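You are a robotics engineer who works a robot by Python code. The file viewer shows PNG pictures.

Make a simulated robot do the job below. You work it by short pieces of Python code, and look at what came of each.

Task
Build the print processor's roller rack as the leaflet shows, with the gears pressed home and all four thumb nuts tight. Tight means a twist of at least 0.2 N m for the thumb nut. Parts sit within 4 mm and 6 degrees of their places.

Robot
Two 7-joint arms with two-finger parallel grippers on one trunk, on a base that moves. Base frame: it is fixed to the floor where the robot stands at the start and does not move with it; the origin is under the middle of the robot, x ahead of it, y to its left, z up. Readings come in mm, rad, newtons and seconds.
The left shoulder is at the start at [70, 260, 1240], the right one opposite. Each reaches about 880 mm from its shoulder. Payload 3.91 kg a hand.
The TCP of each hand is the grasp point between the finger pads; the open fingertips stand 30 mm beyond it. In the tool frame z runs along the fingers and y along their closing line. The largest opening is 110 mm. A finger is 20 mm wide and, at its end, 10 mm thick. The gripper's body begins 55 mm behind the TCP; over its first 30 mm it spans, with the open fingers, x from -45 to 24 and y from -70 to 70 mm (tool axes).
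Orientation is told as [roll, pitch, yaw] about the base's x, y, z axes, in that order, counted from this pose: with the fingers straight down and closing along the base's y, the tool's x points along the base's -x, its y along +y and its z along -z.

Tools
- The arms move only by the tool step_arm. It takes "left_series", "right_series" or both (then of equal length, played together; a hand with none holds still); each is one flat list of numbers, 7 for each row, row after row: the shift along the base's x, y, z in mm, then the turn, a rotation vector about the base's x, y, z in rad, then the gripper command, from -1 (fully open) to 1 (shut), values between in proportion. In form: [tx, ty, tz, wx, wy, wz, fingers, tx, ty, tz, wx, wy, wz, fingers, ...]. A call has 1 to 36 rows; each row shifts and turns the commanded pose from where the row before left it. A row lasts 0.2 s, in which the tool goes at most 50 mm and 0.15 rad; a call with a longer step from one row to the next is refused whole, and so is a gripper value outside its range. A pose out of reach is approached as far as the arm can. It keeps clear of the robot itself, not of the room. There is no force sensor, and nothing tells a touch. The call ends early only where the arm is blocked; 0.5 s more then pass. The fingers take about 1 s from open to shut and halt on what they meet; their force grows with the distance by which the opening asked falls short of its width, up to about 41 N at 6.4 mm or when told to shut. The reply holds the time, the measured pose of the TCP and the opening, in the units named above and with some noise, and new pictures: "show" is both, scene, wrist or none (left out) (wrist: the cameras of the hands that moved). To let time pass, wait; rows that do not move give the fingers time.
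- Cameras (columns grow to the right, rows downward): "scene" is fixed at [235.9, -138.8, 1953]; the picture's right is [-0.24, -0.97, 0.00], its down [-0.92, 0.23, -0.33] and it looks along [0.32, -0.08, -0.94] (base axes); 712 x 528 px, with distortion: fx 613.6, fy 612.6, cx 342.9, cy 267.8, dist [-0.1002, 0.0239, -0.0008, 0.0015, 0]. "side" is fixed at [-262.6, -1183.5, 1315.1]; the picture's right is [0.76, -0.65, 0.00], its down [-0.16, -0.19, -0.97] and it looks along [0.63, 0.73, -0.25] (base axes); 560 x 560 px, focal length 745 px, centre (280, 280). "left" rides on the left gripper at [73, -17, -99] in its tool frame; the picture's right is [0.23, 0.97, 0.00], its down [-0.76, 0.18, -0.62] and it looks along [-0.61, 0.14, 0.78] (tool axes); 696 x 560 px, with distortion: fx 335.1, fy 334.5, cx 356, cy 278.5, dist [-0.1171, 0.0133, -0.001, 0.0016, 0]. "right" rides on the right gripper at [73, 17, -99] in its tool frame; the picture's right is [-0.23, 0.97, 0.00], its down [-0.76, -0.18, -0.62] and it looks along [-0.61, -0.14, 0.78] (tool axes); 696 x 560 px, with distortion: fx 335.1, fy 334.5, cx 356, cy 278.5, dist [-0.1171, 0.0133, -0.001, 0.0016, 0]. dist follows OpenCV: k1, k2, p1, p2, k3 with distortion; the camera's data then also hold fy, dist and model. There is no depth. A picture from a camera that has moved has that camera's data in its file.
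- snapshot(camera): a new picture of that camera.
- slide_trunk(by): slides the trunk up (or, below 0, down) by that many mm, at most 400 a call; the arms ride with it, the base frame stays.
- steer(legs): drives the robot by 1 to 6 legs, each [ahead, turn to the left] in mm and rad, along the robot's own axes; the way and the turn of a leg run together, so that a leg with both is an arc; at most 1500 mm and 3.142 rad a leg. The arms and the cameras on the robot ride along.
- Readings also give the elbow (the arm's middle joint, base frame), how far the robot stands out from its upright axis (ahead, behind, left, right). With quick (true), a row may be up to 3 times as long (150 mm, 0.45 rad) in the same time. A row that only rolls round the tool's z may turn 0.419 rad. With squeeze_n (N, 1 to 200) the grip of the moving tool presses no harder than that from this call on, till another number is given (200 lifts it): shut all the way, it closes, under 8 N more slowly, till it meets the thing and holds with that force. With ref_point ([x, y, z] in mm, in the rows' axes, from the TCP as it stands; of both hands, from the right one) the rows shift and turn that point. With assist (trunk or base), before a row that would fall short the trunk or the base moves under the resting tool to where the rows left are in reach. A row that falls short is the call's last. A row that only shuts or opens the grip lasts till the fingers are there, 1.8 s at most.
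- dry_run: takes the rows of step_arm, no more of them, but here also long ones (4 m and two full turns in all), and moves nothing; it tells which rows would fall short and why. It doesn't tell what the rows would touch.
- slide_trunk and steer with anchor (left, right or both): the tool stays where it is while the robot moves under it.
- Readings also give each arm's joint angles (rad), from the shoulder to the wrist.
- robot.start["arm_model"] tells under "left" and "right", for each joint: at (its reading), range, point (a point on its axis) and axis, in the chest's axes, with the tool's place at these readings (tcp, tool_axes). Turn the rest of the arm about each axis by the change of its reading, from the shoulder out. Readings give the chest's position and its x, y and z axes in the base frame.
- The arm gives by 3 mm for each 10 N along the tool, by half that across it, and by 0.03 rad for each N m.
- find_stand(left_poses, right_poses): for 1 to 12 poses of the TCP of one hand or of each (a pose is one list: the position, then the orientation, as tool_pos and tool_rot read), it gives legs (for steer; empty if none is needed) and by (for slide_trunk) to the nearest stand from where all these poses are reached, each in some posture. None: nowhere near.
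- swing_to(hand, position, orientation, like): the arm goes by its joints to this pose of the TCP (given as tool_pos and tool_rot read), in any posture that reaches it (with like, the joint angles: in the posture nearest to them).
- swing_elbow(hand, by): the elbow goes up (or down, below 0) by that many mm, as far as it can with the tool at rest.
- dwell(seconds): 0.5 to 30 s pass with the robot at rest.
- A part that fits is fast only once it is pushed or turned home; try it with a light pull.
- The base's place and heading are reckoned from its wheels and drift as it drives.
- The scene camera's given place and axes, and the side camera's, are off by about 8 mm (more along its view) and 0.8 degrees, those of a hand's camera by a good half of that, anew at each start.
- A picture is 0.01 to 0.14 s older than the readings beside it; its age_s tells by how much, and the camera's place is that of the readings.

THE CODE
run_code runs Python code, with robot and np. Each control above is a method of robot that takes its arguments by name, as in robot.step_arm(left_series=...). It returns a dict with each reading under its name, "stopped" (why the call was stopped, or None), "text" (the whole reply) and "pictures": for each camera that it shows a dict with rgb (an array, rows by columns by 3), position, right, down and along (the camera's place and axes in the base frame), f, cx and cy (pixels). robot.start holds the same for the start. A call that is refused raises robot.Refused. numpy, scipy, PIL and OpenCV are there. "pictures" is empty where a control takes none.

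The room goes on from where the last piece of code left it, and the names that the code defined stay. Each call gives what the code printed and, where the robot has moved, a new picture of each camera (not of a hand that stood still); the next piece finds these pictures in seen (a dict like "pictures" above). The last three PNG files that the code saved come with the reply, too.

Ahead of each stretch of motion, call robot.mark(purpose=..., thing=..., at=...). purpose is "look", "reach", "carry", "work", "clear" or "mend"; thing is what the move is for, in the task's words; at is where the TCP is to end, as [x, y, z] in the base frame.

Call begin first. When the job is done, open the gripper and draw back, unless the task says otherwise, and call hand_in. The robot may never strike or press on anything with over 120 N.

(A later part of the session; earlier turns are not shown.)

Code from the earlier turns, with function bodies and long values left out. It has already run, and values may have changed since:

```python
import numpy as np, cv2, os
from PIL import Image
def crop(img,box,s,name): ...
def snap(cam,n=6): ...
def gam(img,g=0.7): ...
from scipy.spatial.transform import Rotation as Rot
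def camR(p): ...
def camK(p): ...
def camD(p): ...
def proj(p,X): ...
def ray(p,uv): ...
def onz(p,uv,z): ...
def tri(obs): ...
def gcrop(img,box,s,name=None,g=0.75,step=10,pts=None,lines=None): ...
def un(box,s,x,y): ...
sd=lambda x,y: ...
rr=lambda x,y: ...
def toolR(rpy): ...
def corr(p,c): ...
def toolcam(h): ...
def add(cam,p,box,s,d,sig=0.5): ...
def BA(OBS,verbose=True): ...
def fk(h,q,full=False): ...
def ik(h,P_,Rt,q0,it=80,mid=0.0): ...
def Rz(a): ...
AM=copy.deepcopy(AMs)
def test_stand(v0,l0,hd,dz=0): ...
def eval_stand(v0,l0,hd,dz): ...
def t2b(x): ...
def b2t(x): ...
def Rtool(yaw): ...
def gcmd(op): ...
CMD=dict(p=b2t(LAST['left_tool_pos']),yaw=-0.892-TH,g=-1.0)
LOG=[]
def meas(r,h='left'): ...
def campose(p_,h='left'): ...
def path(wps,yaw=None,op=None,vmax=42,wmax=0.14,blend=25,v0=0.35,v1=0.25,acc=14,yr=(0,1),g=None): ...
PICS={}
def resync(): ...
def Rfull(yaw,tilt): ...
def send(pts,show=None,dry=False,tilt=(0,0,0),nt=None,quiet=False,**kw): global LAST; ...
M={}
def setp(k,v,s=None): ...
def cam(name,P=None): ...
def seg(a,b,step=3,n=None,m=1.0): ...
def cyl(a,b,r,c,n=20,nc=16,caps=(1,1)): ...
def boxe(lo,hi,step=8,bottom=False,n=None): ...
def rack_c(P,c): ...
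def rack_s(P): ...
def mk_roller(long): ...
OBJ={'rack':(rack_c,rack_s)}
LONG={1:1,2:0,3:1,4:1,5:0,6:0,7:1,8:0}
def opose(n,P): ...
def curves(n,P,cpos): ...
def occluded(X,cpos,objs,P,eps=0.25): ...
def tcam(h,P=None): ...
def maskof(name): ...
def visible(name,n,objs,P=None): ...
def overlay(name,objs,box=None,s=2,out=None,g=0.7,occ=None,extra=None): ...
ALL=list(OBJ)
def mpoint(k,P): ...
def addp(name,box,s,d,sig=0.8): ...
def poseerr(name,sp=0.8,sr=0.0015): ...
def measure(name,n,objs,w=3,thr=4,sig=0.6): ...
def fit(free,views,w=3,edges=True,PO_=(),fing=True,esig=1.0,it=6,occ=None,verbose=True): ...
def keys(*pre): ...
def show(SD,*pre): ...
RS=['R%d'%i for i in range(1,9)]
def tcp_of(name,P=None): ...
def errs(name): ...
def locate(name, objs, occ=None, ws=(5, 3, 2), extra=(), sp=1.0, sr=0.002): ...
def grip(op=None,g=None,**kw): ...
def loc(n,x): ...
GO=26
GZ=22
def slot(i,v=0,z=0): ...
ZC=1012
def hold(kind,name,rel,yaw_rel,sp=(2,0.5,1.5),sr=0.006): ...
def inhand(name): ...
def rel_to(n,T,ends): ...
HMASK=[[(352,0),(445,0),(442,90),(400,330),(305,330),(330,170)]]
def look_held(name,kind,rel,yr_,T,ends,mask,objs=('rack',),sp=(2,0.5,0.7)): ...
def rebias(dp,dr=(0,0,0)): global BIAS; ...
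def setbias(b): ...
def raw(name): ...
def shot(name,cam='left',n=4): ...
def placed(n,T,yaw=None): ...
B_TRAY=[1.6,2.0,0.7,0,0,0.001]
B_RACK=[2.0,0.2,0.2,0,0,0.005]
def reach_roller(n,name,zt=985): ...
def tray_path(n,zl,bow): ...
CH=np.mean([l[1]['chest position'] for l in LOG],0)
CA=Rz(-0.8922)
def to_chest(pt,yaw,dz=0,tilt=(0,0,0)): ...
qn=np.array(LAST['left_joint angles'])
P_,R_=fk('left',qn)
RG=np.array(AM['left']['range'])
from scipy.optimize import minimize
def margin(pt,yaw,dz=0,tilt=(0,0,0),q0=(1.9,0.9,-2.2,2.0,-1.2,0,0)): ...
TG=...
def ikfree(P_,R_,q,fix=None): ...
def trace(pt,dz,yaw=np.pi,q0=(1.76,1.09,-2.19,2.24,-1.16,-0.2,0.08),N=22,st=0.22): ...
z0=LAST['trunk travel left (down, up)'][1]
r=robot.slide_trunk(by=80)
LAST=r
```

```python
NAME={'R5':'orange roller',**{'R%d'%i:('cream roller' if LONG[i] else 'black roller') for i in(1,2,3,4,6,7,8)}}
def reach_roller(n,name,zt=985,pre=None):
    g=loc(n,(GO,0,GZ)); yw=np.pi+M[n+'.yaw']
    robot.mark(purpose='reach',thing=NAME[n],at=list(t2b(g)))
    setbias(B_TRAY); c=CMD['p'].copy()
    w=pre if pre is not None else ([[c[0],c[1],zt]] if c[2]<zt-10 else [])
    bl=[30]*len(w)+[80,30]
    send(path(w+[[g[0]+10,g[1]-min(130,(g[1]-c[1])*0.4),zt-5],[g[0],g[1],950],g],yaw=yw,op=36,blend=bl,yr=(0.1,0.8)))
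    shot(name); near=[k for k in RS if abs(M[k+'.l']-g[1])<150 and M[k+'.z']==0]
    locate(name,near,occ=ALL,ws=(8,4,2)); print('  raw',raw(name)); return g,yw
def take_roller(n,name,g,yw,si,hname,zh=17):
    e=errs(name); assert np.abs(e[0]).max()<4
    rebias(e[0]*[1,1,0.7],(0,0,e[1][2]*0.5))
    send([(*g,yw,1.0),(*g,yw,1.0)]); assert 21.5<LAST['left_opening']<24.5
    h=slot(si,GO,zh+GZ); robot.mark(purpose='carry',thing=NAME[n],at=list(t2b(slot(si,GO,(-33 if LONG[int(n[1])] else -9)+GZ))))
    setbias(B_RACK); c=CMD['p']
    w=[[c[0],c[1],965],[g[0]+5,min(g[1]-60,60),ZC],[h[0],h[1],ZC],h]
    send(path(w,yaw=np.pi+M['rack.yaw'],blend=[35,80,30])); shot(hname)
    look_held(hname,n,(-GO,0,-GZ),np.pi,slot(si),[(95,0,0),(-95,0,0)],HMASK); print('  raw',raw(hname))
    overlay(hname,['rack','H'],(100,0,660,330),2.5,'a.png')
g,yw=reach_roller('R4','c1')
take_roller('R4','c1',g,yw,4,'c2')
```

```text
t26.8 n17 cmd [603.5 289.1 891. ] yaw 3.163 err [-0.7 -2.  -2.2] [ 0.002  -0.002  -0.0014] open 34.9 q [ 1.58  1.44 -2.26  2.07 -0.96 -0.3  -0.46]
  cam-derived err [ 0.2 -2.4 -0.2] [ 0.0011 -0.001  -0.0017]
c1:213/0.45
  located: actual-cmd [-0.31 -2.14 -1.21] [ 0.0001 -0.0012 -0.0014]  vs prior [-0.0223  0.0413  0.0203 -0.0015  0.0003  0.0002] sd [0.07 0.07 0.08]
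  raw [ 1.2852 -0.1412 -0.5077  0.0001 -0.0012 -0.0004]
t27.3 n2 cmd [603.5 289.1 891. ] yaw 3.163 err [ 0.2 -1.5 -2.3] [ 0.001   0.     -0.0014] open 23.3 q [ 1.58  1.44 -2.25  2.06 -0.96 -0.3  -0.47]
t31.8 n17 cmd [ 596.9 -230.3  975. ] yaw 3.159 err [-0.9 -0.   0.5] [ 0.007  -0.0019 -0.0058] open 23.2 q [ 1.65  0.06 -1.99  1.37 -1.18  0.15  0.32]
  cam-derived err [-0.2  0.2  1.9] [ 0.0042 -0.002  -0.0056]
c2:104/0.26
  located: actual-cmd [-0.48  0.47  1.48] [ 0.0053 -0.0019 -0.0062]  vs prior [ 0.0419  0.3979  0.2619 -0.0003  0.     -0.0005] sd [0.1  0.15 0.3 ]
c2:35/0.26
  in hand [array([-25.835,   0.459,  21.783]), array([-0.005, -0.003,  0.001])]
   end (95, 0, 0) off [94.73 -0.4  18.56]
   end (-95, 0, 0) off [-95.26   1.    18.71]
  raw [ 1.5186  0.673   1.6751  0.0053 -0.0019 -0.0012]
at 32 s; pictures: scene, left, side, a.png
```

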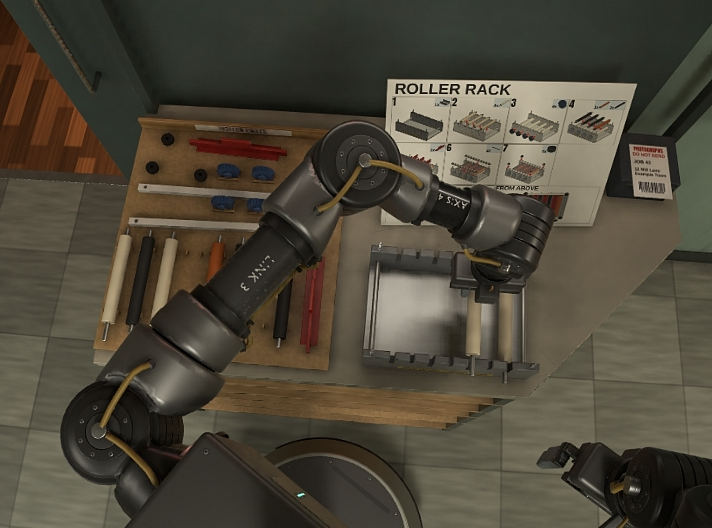

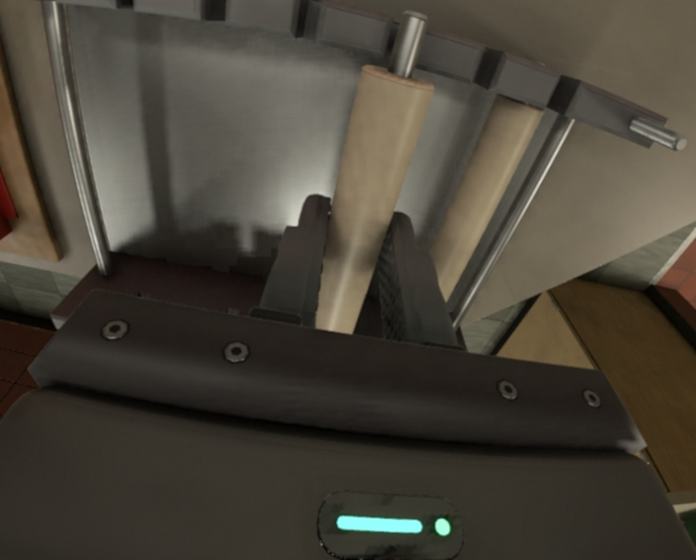

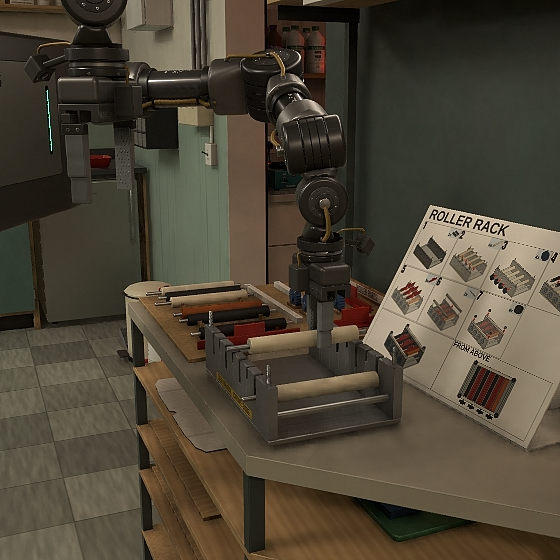

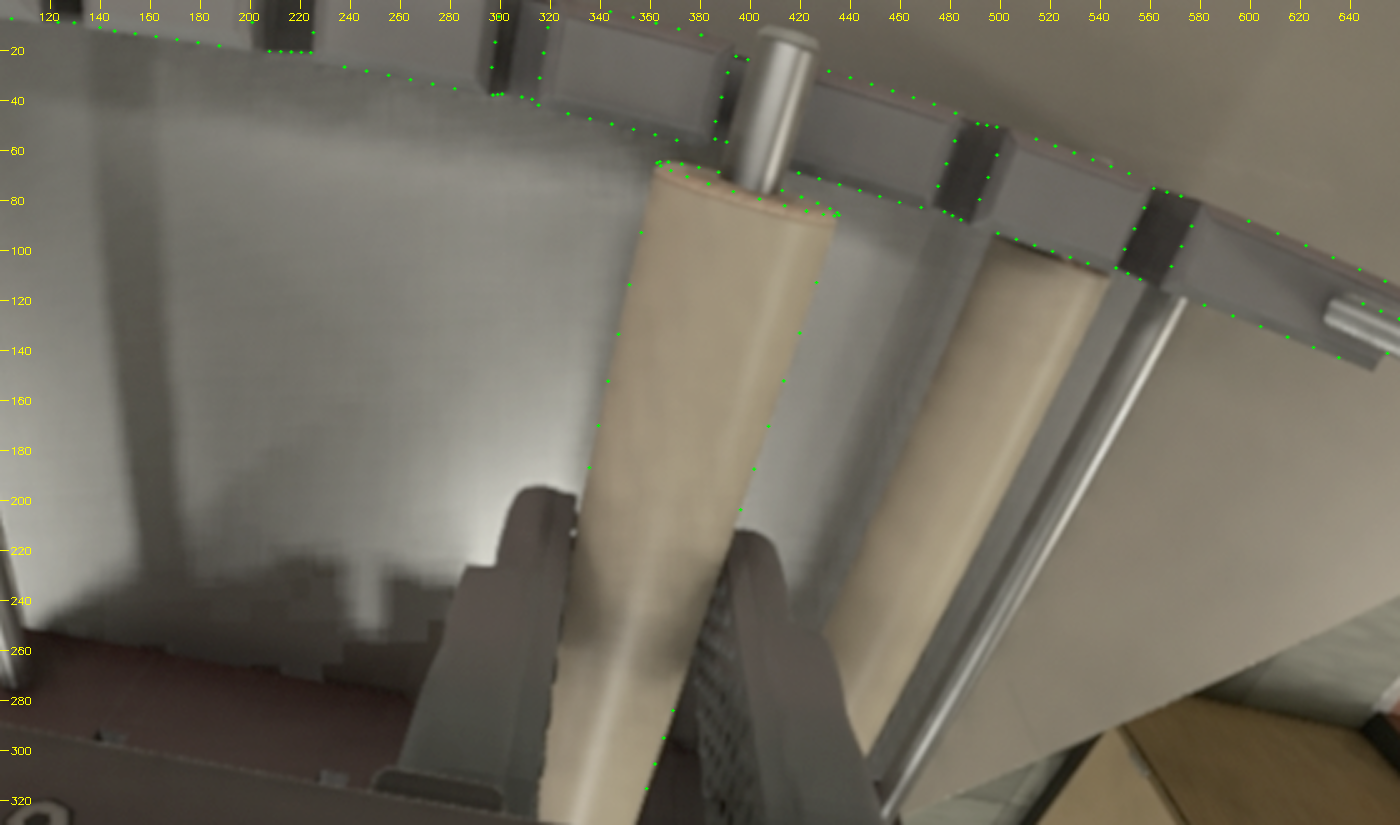

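```python
def h_off(T,x):
    Rr,tr=opose('rack',M); Ro,to=opose('H',M); return to+Ro@np.array(x,float)-(T+Rr@np.array(x,float))
def insert_roller(n,si,name,zh=17,zend=-33,dyaw=0.0,check=True):
    ywr=np.pi+M['rack.yaw']; o=h_off(slot(si,0,zh),(GO,0,0)); assert np.abs(o).max()<4,o
    rebias(o,(0,0,dyaw))
    f=lambda z:(*slot(si,GO,z+GZ),ywr,1)
    send([f(zh-4),f(7),f(1.5),f(-3)])
    shot(name); look_held(name,n,(-GO,0,-GZ),np.pi,slot(si),[(95,0,0),(-95,0,0)],HMASK)
    o=h_off(slot(si,0,-3),(0,0,0)); assert abs(o[2])<2 and abs(M['H.pit'])<0.012 and abs(o[1])<1.5,o
    rebias(o*[0.6,0.5,0.7])
    send(path([slot(si,GO,zend-0.2+GZ)],vmax=16,v0=0.6,v1=0.3))
    grip(36); placed(n,slot(si,0,zend))
insert_roller('R4',4,'c3',dyaw=-0.004)
B_TRAY=[1.4,0.2,-0.5,0,0,0.001]; B_RACK=[1.6,0.3,1.0,0,0,0.001]
g,yw=reach_roller('R3','d1')
take_roller('R3','d1',g,yw,2,'d2')
```

```text
t33.1 n4 cmd [ 596.9 -230.3  955. ] yaw 3.159 err [ 0.3 -0.  -2.6] [ 0.007  -0.0019 -0.0048] open 23.2 q [ 1.6   0.06 -2.01  1.34 -1.16  0.13  0.3 ]
  cam-derived err [ 1.7  0.9 -1. ] [ 0.0038 -0.0032 -0.0028]
c3:104/0.37
  located: actual-cmd [ 0.64  0.11 -0.9 ] [ 0.0045 -0.0027 -0.0048]  vs prior [-0.3559 -0.3017  0.8743 -0.001  -0.0001 -0.001 ] sd [0.06 0.13 0.27]
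c3:32/0.15
  in hand [array([-25.652,   0.465,  21.707]), array([-0.004, -0.002,  0.001])]
   end (95, 0, 0) off [96.04 -0.66 -3.57]
   end (-95, 0, 0) off [-93.95   0.36  -3.79]
t34.0 n3 cmd [ 596.9 -230.3  924.8] yaw 3.159 err [-0.2 -1.6  0.3] [ 0.007  -0.0019 -0.0048] open 23.2 q [ 1.55  0.04 -2.03  1.29 -1.13  0.1   0.27]
t34.9 n1 cmd [ 596.9 -230.3  924.8] yaw 3.159 err [-0.2 -1.8  0.1] [ 0.007  -0.0019 -0.0048] open 36.0 q [ 1.55  0.04 -2.03  1.29 -1.13  0.1   0.27]
t39.8 n18 cmd [602.6 334.8 891. ] yaw 3.164 err [ 1.5 -0.4  1.5] [ 0.0002 -0.007   0.0008] open 36.0 q [ 1.61  1.57 -2.26  2.02 -0.97 -0.27 -0.63]
  cam-derived err [ 0.5 -0.2  2.9] [ 0.0008 -0.0033 -0.0006]
d1:194/0.45
  located: actual-cmd [ 1.44 -1.03  1.82] [ 0.0004 -0.0056  0.0001]  vs prior [ 0.4172 -0.731  -0.3694 -0.0001 -0.0004 -0.    ] sd [0.07 0.09 0.1 ]
  raw [ 2.839  -0.829   1.322   0.0004 -0.0056  0.0011]
t40.9 n2 cmd [602.6 334.8 891. ] yaw 3.164 err [-0.2 -0.4 -0.2] [ 0.0002 -0.007   0.0018] open 23.1 q [ 1.6   1.58 -2.26  2.02 -0.96 -0.27 -0.63]
t44.6 n16 cmd [ 595.7 -164.4  975. ] yaw 3.159 err [ 2.5 -0.6 -1.2] [ 0.0031 -0.0029 -0.0018] open 23.1 q [ 1.66  0.23 -2.    1.63 -1.17  0.06  0.39]
  cam-derived err [ 1.9 -0.6 -0.3] [ 0.0037 -0.0034 -0.0017]
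d2:123/0.29
  located: actual-cmd [ 1.96 -0.66  0.11] [ 0.0025 -0.0033 -0.003 ]  vs prior [-0.257  -0.0913  0.8406 -0.0009 -0.0001 -0.0012] sd [0.1  0.13 0.23]
d2:34/0.15
  in hand [array([-26.029,   0.324,  21.981]), array([-0.002, -0.004,  0.002])]
   end (95, 0, 0) off [96.99 -1.39 16.97]
   end (-95, 0, 0) off [-93.01  -0.38  17.11]
  raw [ 3.5609 -0.3617  1.1051  0.0025 -0.0033 -0.002 ]
at 45 s; pictures: scene, left, side, a.png
```

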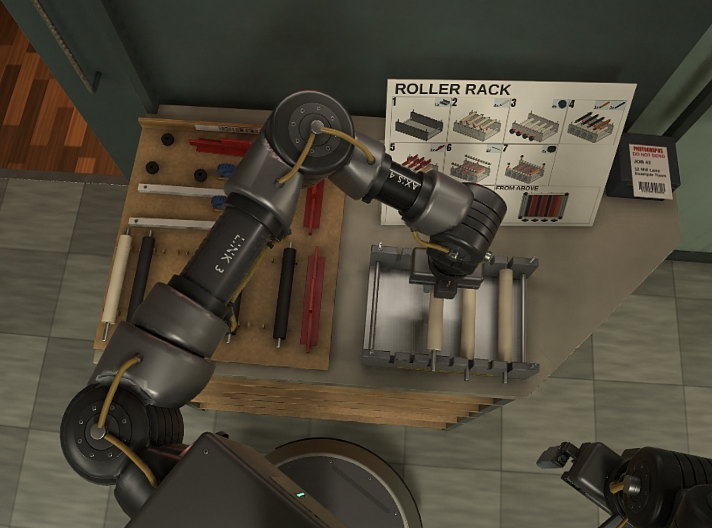

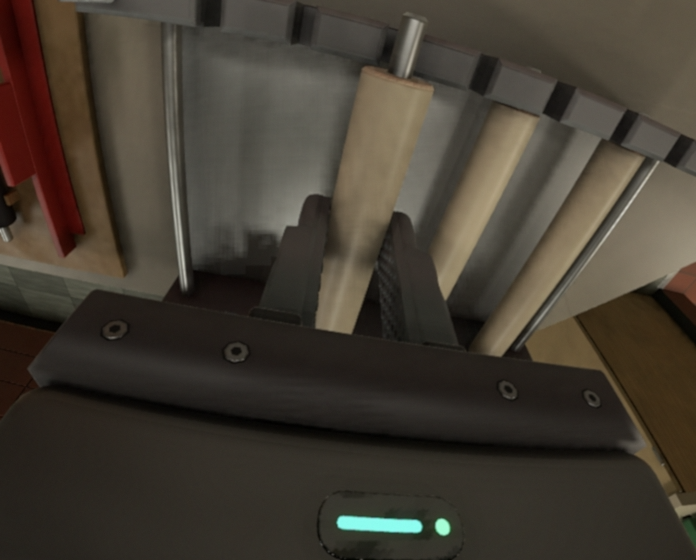

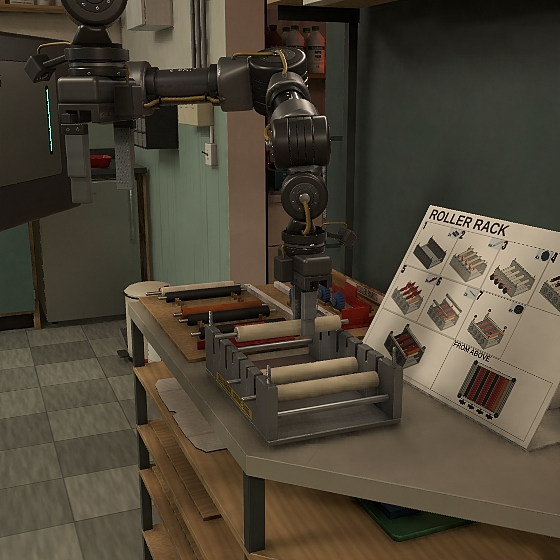

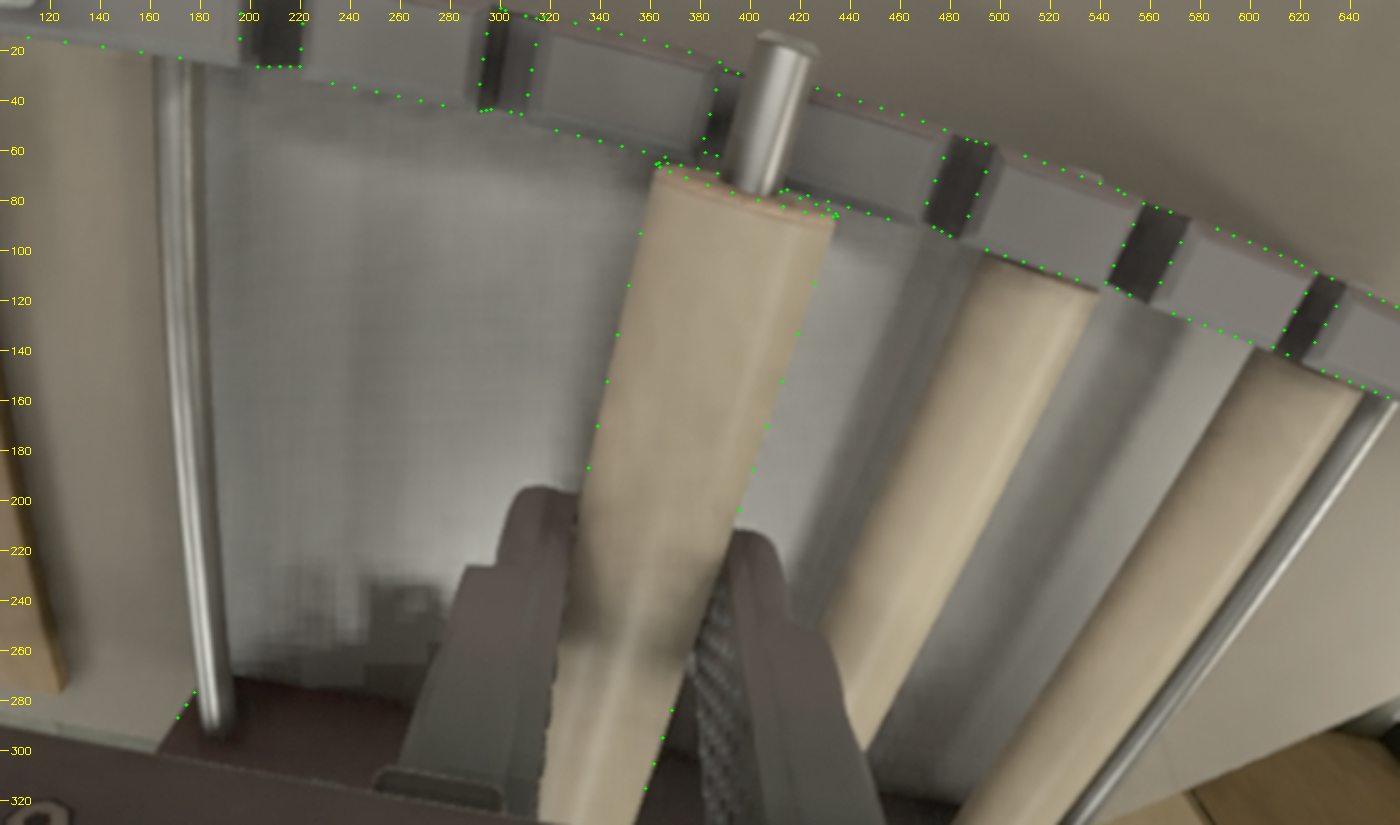

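```python
insert_roller('R3',2,'d3',dyaw=-0.002)
B_TRAY=[2.2,-0.3,0.5,0,0,0.001]; B_RACK=[2.4,0.0,1.0,0,0,0.0]
g,yw=reach_roller('R1','e1')
take_roller('R1','e1',g,yw,0,'e2')
```

```text
t45.7 n4 cmd [ 595.7 -164.4  955. ] yaw 3.159 err [-1.   0.6 -2.3] [ 0.0051 -0.0029  0.0002] open 23.1 q [ 1.63  0.22 -2.02  1.62 -1.13  0.04  0.39]
  cam-derived err [-0.7  0.7  0.2] [ 0.0048 -0.0036 -0.0012]
d3:89/0.37
  located: actual-cmd [-0.82  0.2   0.19] [ 0.0042 -0.0034 -0.0005]  vs prior [ 0.0206 -0.4587  1.2455 -0.0007 -0.0002  0.0001] sd [0.07 0.12 0.23]
d3:33/0.14
  in hand [array([-26.023,   0.318,  21.945]), array([-0.004, -0.005,  0.002])]
   end (95, 0, 0) off [94.24 -0.23 -2.95]
   end (-95, 0, 0) off [-95.76   0.23  -2.73]
t46.7 n3 cmd [ 595.7 -164.4  924.8] yaw 3.159 err [-1.4 -0.8 -0.3] [ 0.0031 -0.0029 -0.0018] open 23.1 q [ 1.58  0.21 -2.05  1.57 -1.1   0.    0.36]
t47.2 n1 cmd [ 595.7 -164.4  924.8] yaw 3.159 err [ 0.8  0.  -2.3] [ 0.0031 -0.0029  0.0002] open 36.0 q [ 1.58  0.22 -2.05  1.57 -1.1   0.    0.36]
t51.7 n19 cmd [600.7 427.1 891. ] yaw 3.165 err [-0.3 -0.2 -0.9] [ 0.001  -0.002   0.0008] open 36.0 q [ 1.54  1.76 -2.17  1.85 -0.95 -0.16 -0.95]
  cam-derived err [ 0.2  2.5 -0.8] [ 0.0005 -0.0036  0.0022]
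e1:69/0.37
  located: actual-cmd [-0.08  1.22 -0.  ] [ 0.0005 -0.003   0.0023]  vs prior [ 0.0094  0.0734  0.8655 -0.0003 -0.0002  0.0008] sd [0.1  0.12 0.31]
  raw [ 2.1219  0.9247  0.4989  0.0005 -0.003   0.0033]
t52.3 n2 cmd [600.7 427.1 891. ] yaw 3.165 err [-0.7 -1.2 -0.6] [ 0.001  -0.002   0.0008] open 23.5 q [ 1.54  1.76 -2.17  1.86 -0.96 -0.16 -0.95]
t56.2 n17 cmd [594.6 -98.5 975. ] yaw 3.159 err [-2.2 -1.8 -1.7] [ 0.0001 -0.003  -0.0008] open 23.4 q [ 1.66  0.4  -1.98  1.86 -1.19 -0.03  0.44]
  cam-derived err [-2.   0.4 -0.2] [ 0.0014 -0.0037 -0.0014]
e2:91/0.39
  located: actual-cmd [-1.62 -0.65 -0.37] [ 0.0004 -0.0034 -0.0024]  vs prior [ 0.4616  0.0657  0.5535 -0.0003 -0.0001 -0.0013] sd [0.11 0.2  0.35]
e2:35/0.22
  in hand [array([-25.441,   0.327,  21.761]), array([-0.   , -0.003,  0.003])]
   end (95, 0, 0) off [94.   -1.37 16.79]
   end (-95, 0, 0) off [-95.99  -0.39  16.77]
  raw [ 0.7827 -0.6484  0.6283  0.0004 -0.0034 -0.0024]
at 56 s; pictures: scene, left, side, a.png
```

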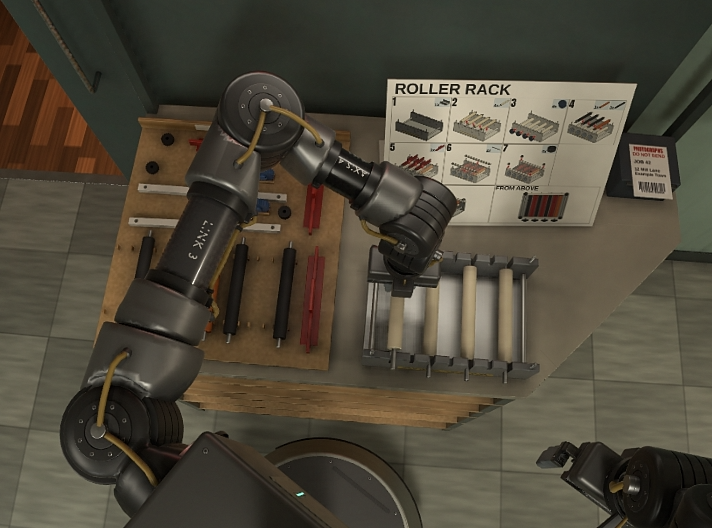

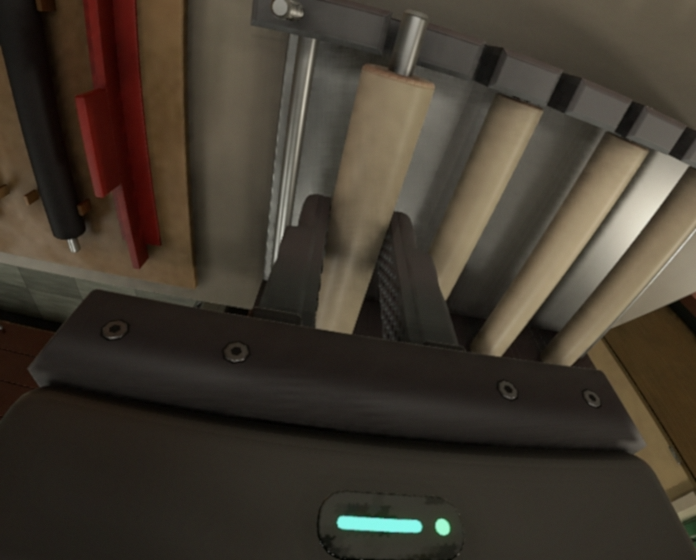

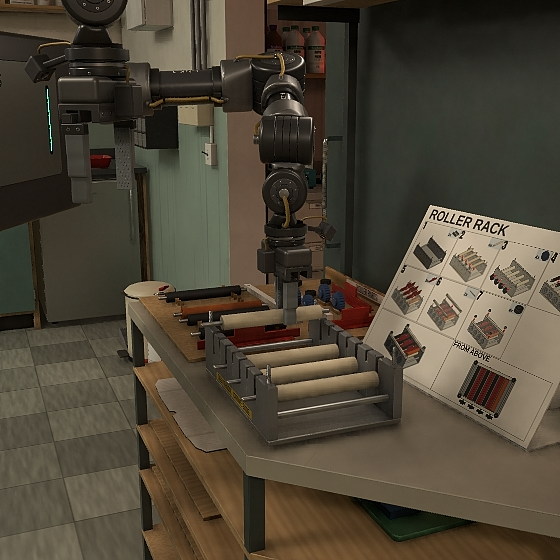

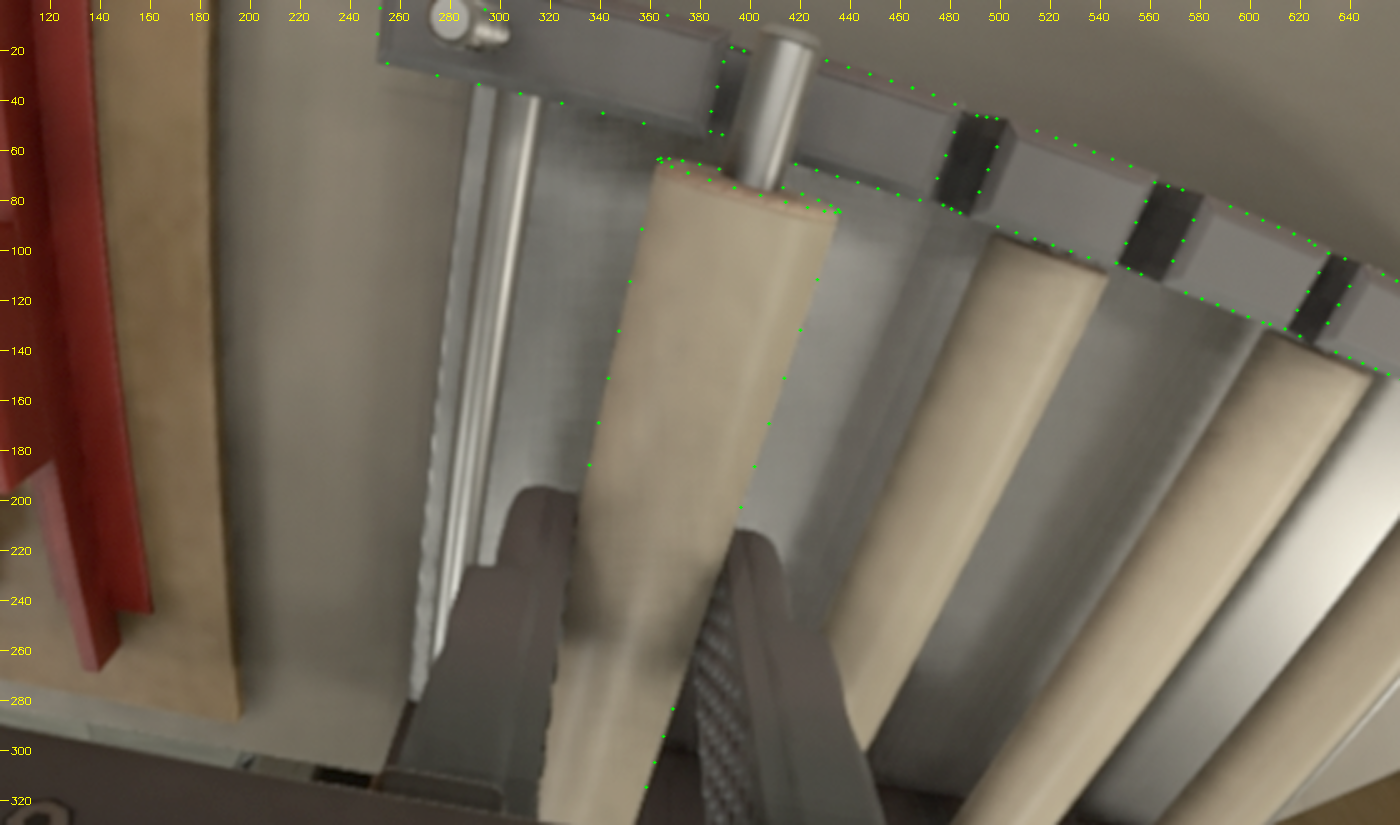

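```python
insert_roller('R1',0,'e3',dyaw=-0.002)
def gear_c(P,c):
    g=lambda k:P['gear.'+k]
    return cyl((-g('t'),0,0),(g('t'),0,0),g('r'),c,n=5,nc=40)+cyl((-g('t')-g('hf'),0,0),(-g('t'),0,0),g('hr'),c,n=2,nc=20,caps=(1,0))+cyl((g('t'),0,0),(g('t')+g('hb'),0,0),g('hr2'),c,n=2,nc=20,caps=(0,1))
def gear_s(P):
    g=lambda k:P['gear.'+k]
    return [('c',(-g('t'),0,0),(g('t'),0,0),g('r')),('c',(-g('t')-g('hf'),0,0),(0,0,0),g('hr')),('c',(0,0,0),(g('t')+g('hb'),0,0),g('hr2'))]
for k,v in dict(t=6,r=22,hf=5,hr=9,hb=5,hr2=9).items(): setp('gear.'+k,v,4)
GS=['G1','G2','G3','G4']
for n,xy in zip(GS,[(553,262),(693,272),(532,390),(673,401)]):
    X=onz(cam('sc0'),un((90,105),4,*xy),879)[0]; OBJ[n]=(gear_c,gear_s)
    for k,v in zip('vlz',X): setp(n+'.'+k,v,5)
    setp(n+'.yaw',0.022,0.01); print(n,X.round(1))
a=overlay('a3',[],(40,185,200,320),5); b=overlay('l1',[],(556,260,696,375),5); c=overlay('sd0',[],(275,270,365,320),10); d=overlay('sc0',[],(200,155,295,225),8)
Image.fromarray(np.hstack([a[:575],b])).save('a.png'); Image.fromarray(np.hstack([c,d[:500]])).save('b.png')
a=overlay('a3',GS,(40,185,200,320),5); b=overlay('l1',GS,(556,260,696,375),5)
Image.fromarray(np.hstack([a[:575],b])).save('c.png')
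```

```text
t57.3 n4 cmd [594.6 -98.5 955. ] yaw 3.159 err [ 0.5  0.8 -0.4] [ 0.0001 -0.003   0.0012] open 23.4 q [ 1.62  0.4  -1.99  1.83 -1.17 -0.06  0.41]
  cam-derived err [1.9 1.  1.5] [ 0.0001 -0.003   0.0005]
e3:75/0.44
  located: actual-cmd [0.97 0.54 0.91] [-0.0001 -0.0029 -0.0001]  vs prior [-0.2397 -0.359   0.3509 -0.0001  0.0001 -0.0009] sd [0.1  0.2  0.33]
e3:28/0.15
  in hand [array([-26.293,   0.332,  21.808]), array([ 0.   , -0.003,  0.002])]
   end (95, 0, 0) off [95.75 -0.01 -2.  ]
   end (-95, 0, 0) off [-94.25   0.4   -1.94]
t58.3 n3 cmd [594.6 -98.5 924.8] yaw 3.159 err [ 0.  -1.2 -1.4] [ 0.0061 -0.0029  0.0022] open 23.4 q [ 1.58  0.38 -2.03  1.78 -1.13 -0.09  0.38]
t59.1 n1 cmd [594.6 -98.5 924.8] yaw 3.159 err [-0.8 -1.6 -2.8] [ 0.0051 -0.0039  0.0022] open 36.2 q [ 1.58  0.38 -2.03  1.78 -1.12 -0.09  0.39]
G1 [818.  250.8 879. ]
G2 [819.6 180.4 879. ]
G3 [747.9 248.7 879. ]
G4 [749.2 179.2 879. ]
at 59 s; pictures: scene, left, side, a.png, b.png, c.png
```

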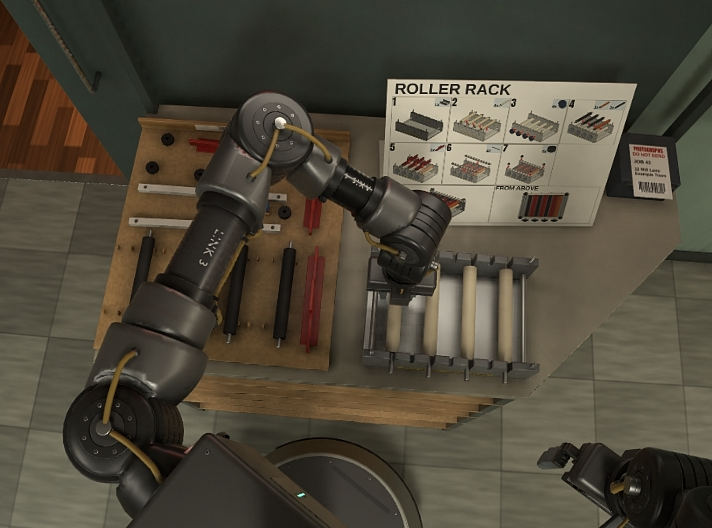

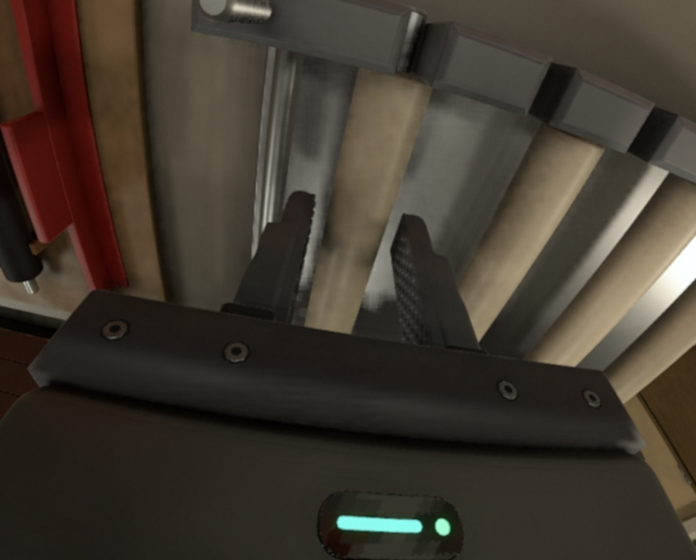

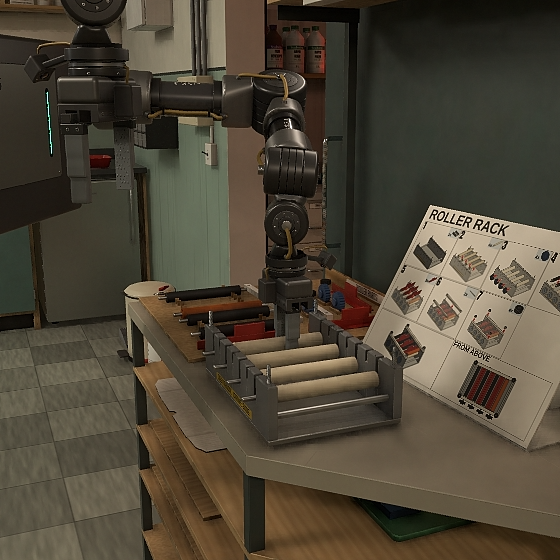

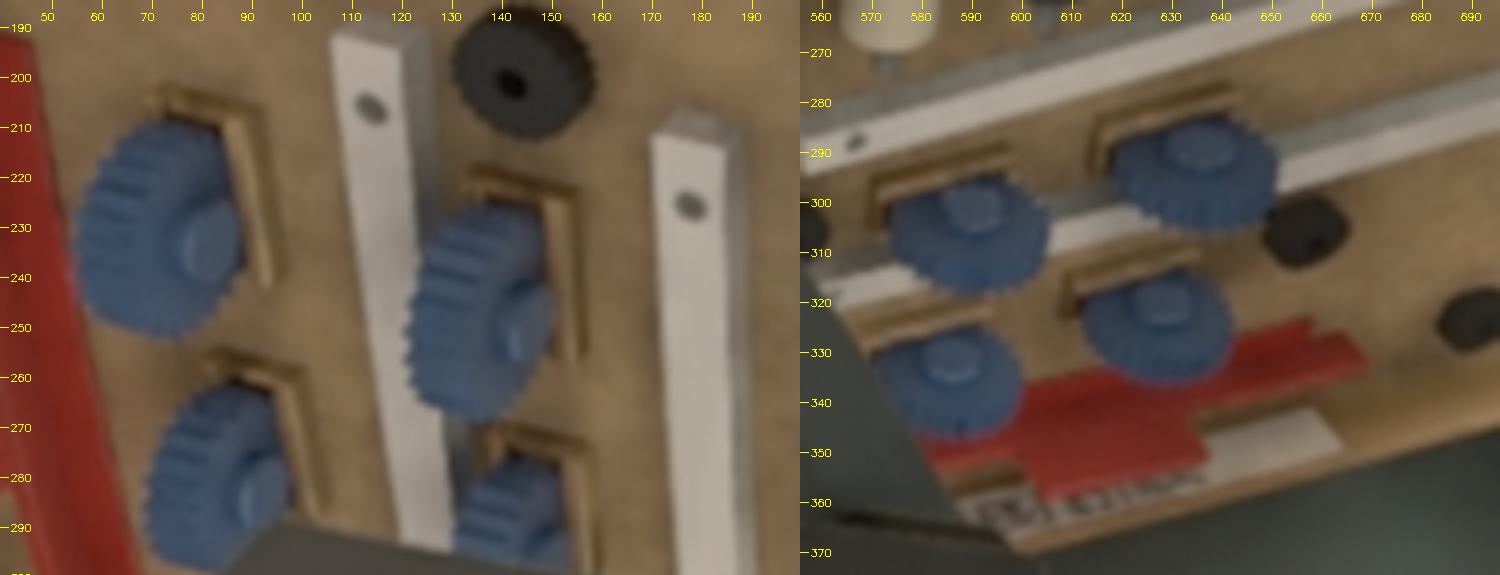

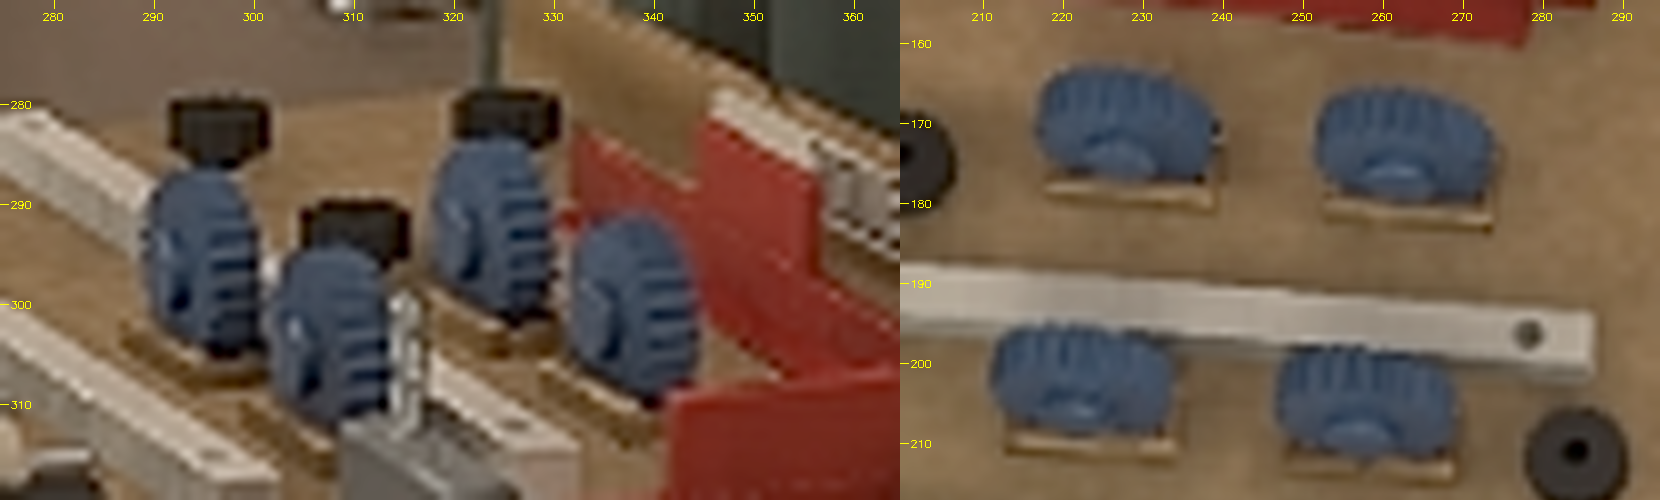

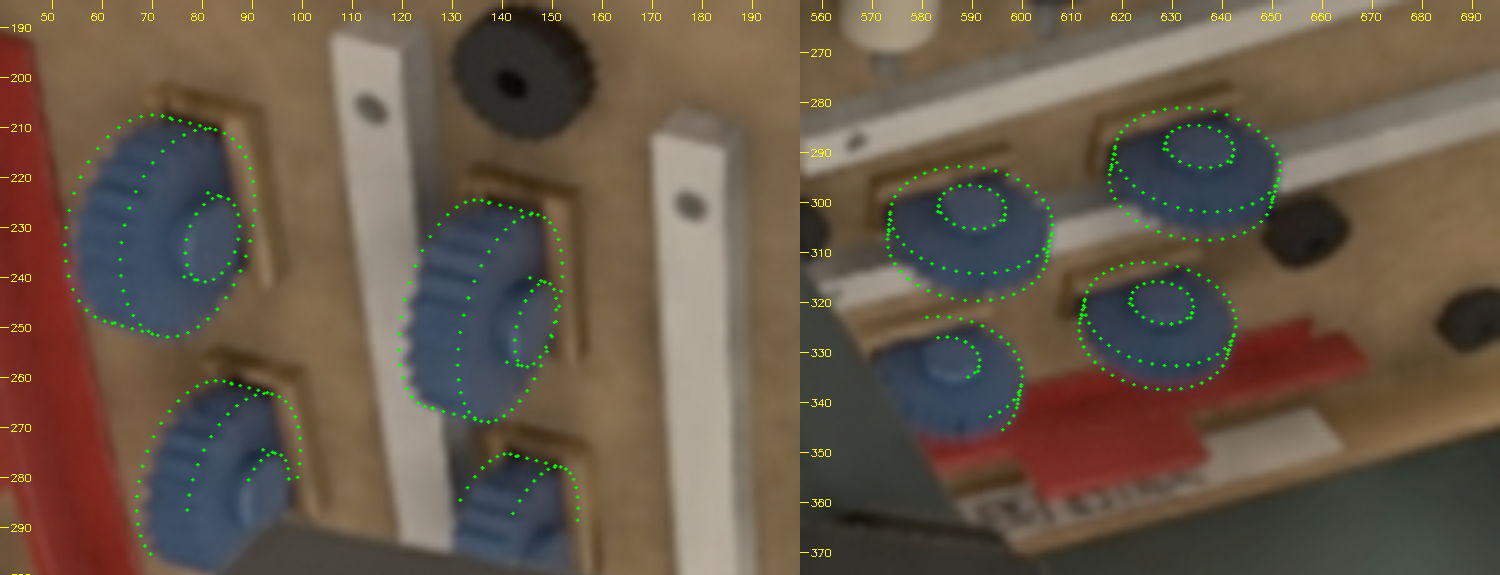

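```python
def nut_c(P,c):
    h=P['nut.h']; return cyl((0,0,-h),(0,0,0),P['nut.r'],c,n=4,nc=32)+cyl((0,0,-1),(0,0,0),P['nut.ri'],c,n=0,nc=12,caps=(0,1))
def nut_s(P): return [('c',(0,0,-P['nut.h']),(0,0,0),P['nut.r'])]
def bar_c(P,c):
    g=lambda k:P['bar.'+k]; out=boxe((-g('w'),-g('hl'),-g('h')),(g('w'),g('hl'),0),n=(4,50,3))
    for s in(-1,1): out+=cyl((0,s*g('hu'),-1),(0,s*g('hu'),0),g('hr'),c,n=0,nc=16,caps=(0,1))
    return out
def bar_s(P): g=lambda k:P['bar.'+k]; return [('b',(-g('w'),-g('hl'),-g('h')),(g('w'),g('hl'),0))]
def guide_b(P):
    g=lambda k:P['gd.'+k]
    return [((-g('wl'),-g('wt'),0),(g('wl'),g('wt'),g('wh'))),((-g('fl'),-g('fw'),0),(g('fl'),g('fw'),g('fh'))),((-g('tl'),-g('tt'),g('wh')-1),(g('tl'),g('tt'),g('th')))]
def guide_c(P,c):
    b=guide_b(P); return boxe(*b[0],n=(40,3,4))+boxe(*b[1],n=(30,8,1))+boxe(*b[2],n=(14,3,5))
def guide_s(P): return [('b',)+b for b in guide_b(P)]
for k,v in dict(h=13,r=12,ri=3).items(): setp('nut.'+k,v,3)
for k,v in dict(w=7,hl=150,h=14,hu=135,hr=3.7).items(): setp('bar.'+k,v,3)
for k,v in dict(wl=101,wt=2.5,wh=17,fl=83,fw=14,fh=3,tl=30,tt=2.5,th=38).items(): setp('gd.'+k,v,4)
NS=['N1','N2','N3','N4']; BS=['B1','B2']; DS=['D1','D2','D3']; sc=cam('sc0'); U=lambda xy,z:onz(sc,un((90,105),4,*xy),z)[0]
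for n,xy in zip(NS,[(310,133),(249,245),(442,275),(778,425)]):
    OBJ[n]=(nut_c,nut_s); X=U(xy,867)
    for k,v in zip('vlz',X): setp(n+'.'+k,v,5)
    M[n+'.yaw']=0
for n,a,b in zip(BS,[(185,463),(221,327)],[(730,490),(754,367)]):
    OBJ[n]=(bar_c,bar_s); A,B=U(a,868),U(b,868); print(n,np.linalg.norm(A-B))
    for k,v in zip('vlz',(A+B)/2): setp(n+'.'+k,v,5)
    setp(n+'.yaw',np.arctan2(-(A-B)[0],(A-B)[1]),0.03)
for n,a,b in zip(DS,[(788,185),(881,514),(871,985)],[(398,143),(920,143),(908,567)]):
    OBJ[n]=(guide_c,guide_s); A,B=U(a,870),U(b,870); print(n,np.linalg.norm(A-B)); X=(A+B)/2; X[2]=853.5
    for k,v in zip('vlz',X): setp(n+'.'+k,v,5)
    setp(n+'.yaw',np.arctan2((B-A)[1],(B-A)[0]),0.03)
for n in GS: M[n+'.z']=877
# the rollers' first places, kept for the early pictures
R_NOW={k:M[k] for k in keys(*RS)+[n+'.z' for n in RS]}
for i,n in [(1,'R1'),(3,'R3'),(4,'R4'),(7,'R7')]:
    OBJ['Q%d'%i]=OBJ[n]
for n,(v,l) in dict(Q1=(574.7,426.5),Q3=(576.6,334.3),Q4=(577.5,288.5),Q7=(580.6,150.6)).items():
    setp(n+'.v',v,2);setp(n+'.l',l,2);setp(n+'.z',869,2);setp(n+'.yaw',0.022,0.01)
QS=['Q1','R2','Q3','Q4','R5','R6','Q7','R8']; REST=GS+NS+BS+DS
PICS['sd0']['masks']=[[(385,280),(440,200),(560,200),(560,450),(400,372),(360,345)]]; PICS['sd0'].pop('mask',None)
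PICS['sd0']['masks']=[[(372,318),(430,200),(560,200),(560,330),(372,330)]]
V2={'sc0':REST,'sd0':REST,'l1':REST,'a3':REST,'r0':['D3','B1'],'a1':['D3'],'a2':['D3'],'a4':['D3'],'b1':['D3'],'e2':['D3']}
for w in (4,3,2):
    SD=fit([k for k in keys(*REST,'gear','nut','bar','gd') if not(k[0]=='N' and 'yaw' in k)],V2,w=w,fing=False,it=3,occ=REST+QS+['rack'])
show(SD,*REST,'gear','nut','bar','gd')
overlay('a3',REST,(0,80,460,330),3,'a.png',occ=REST+QS); overlay('sc0',REST,(120,120,350,360),5,'b.png',occ=REST+QS); overlay('sd0',REST,(190,270,390,360),7,'c.png',occ=REST+QS+['rack'])
```

```text
B1 269.87687094369437
B2 270.0009748016892
D1 203.12276055134222
D2 204.2510717808453
D3 201.69015217817096
sc0:1557/0.26 sd0:1136/0.51 l1:695/0.42 a3:925/0.43 r0:193/0.28 a1:58/0.21 a2:112/0.31 a4:135/0.56 b1:64/0.97 e2:121/1.33
sc0:1554/0.22 sd0:1141/0.41 l1:689/0.30 a3:921/0.29 r0:193/0.16 a1:60/0.16 a2:111/0.19 a4:136/0.27 b1:91/0.89 e2:145/0.76
sc0:1534/0.21 sd0:1133/0.32 l1:670/0.27 a3:892/0.28 r0:189/0.16 a1:60/0.17 a2:108/0.21 a4:133/0.22 b1:90/0.89 e2:140/0.71
G1 v=816.8(0.3) l=250.7(0.4) z=878.8(0.4) yaw=0.0168(0.0085)
G2 v=818.0(0.4) l=180.4(0.4) z=879.0(0.4) yaw=0.0174(0.0084)
G3 v=747.2(0.3) l=249.3(0.4) z=878.1(0.4) yaw=0.0180(0.0086)
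G4 v=748.6(0.3) l=179.0(0.4) z=878.8(0.4) yaw=0.0191(0.0082)
N1 v=883.5(0.5) l=393.0(0.5) z=870.2(0.5) yaw=0.0(0.0)
N2 v=815.9(0.5) l=410.9(0.5) z=870.0(0.6) yaw=0.0(0.0)
N3 v=808.3(0.4) l=308.3(0.4) z=870.3(0.5) yaw=0.0(0.0)
N4 v=745.3(0.4) l=128.4(0.4) z=870.7(0.8) yaw=0.0(0.0)
B1 v=703.4(0.2) l=281.4(0.3) z=868.5(0.3) yaw=0.0534(0.0015)
B2 v=773.1(0.3) l=279.2(0.4) z=869.1(0.4) yaw=0.0230(0.0016)
D1 v=878.3(0.3) l=243.5(0.3) z=855.7(1.8) yaw=1.5415(0.0024)
D2 v=807.6(0.3) l=76.0(0.2) z=854.8(1.8) yaw=0.0292(0.0018)
D3 v=578.1(0.1) l=52.1(0.0) z=854.9(1.8) yaw=0.0390(0.0008)
gear t=5.2(0.1) r=22.1(0.1) hf=5.4(0.3) hr=9.0(0.2) hb=5.0(4.0) hr2=9.0(4.0)
nut h=9.0(0.4) r=12.6(0.1) ri=2.9(0.2)
bar w=7.1(0.1) hl=149.6(0.3) h=14.0(3.0) hu=134.7(0.3) hr=3.1(0.1)
gd wl=101.7(0.1) wt=2.8(0.1) wh=18.3(1.8) fl=86.2(0.2) fw=16.3(0.1) fh=3.6(1.8) tl=29.6(0.1) tt=2.7(0.1) th=39.2(1.8)
at 59 s; pictures: a.png, b.png, c.png
```

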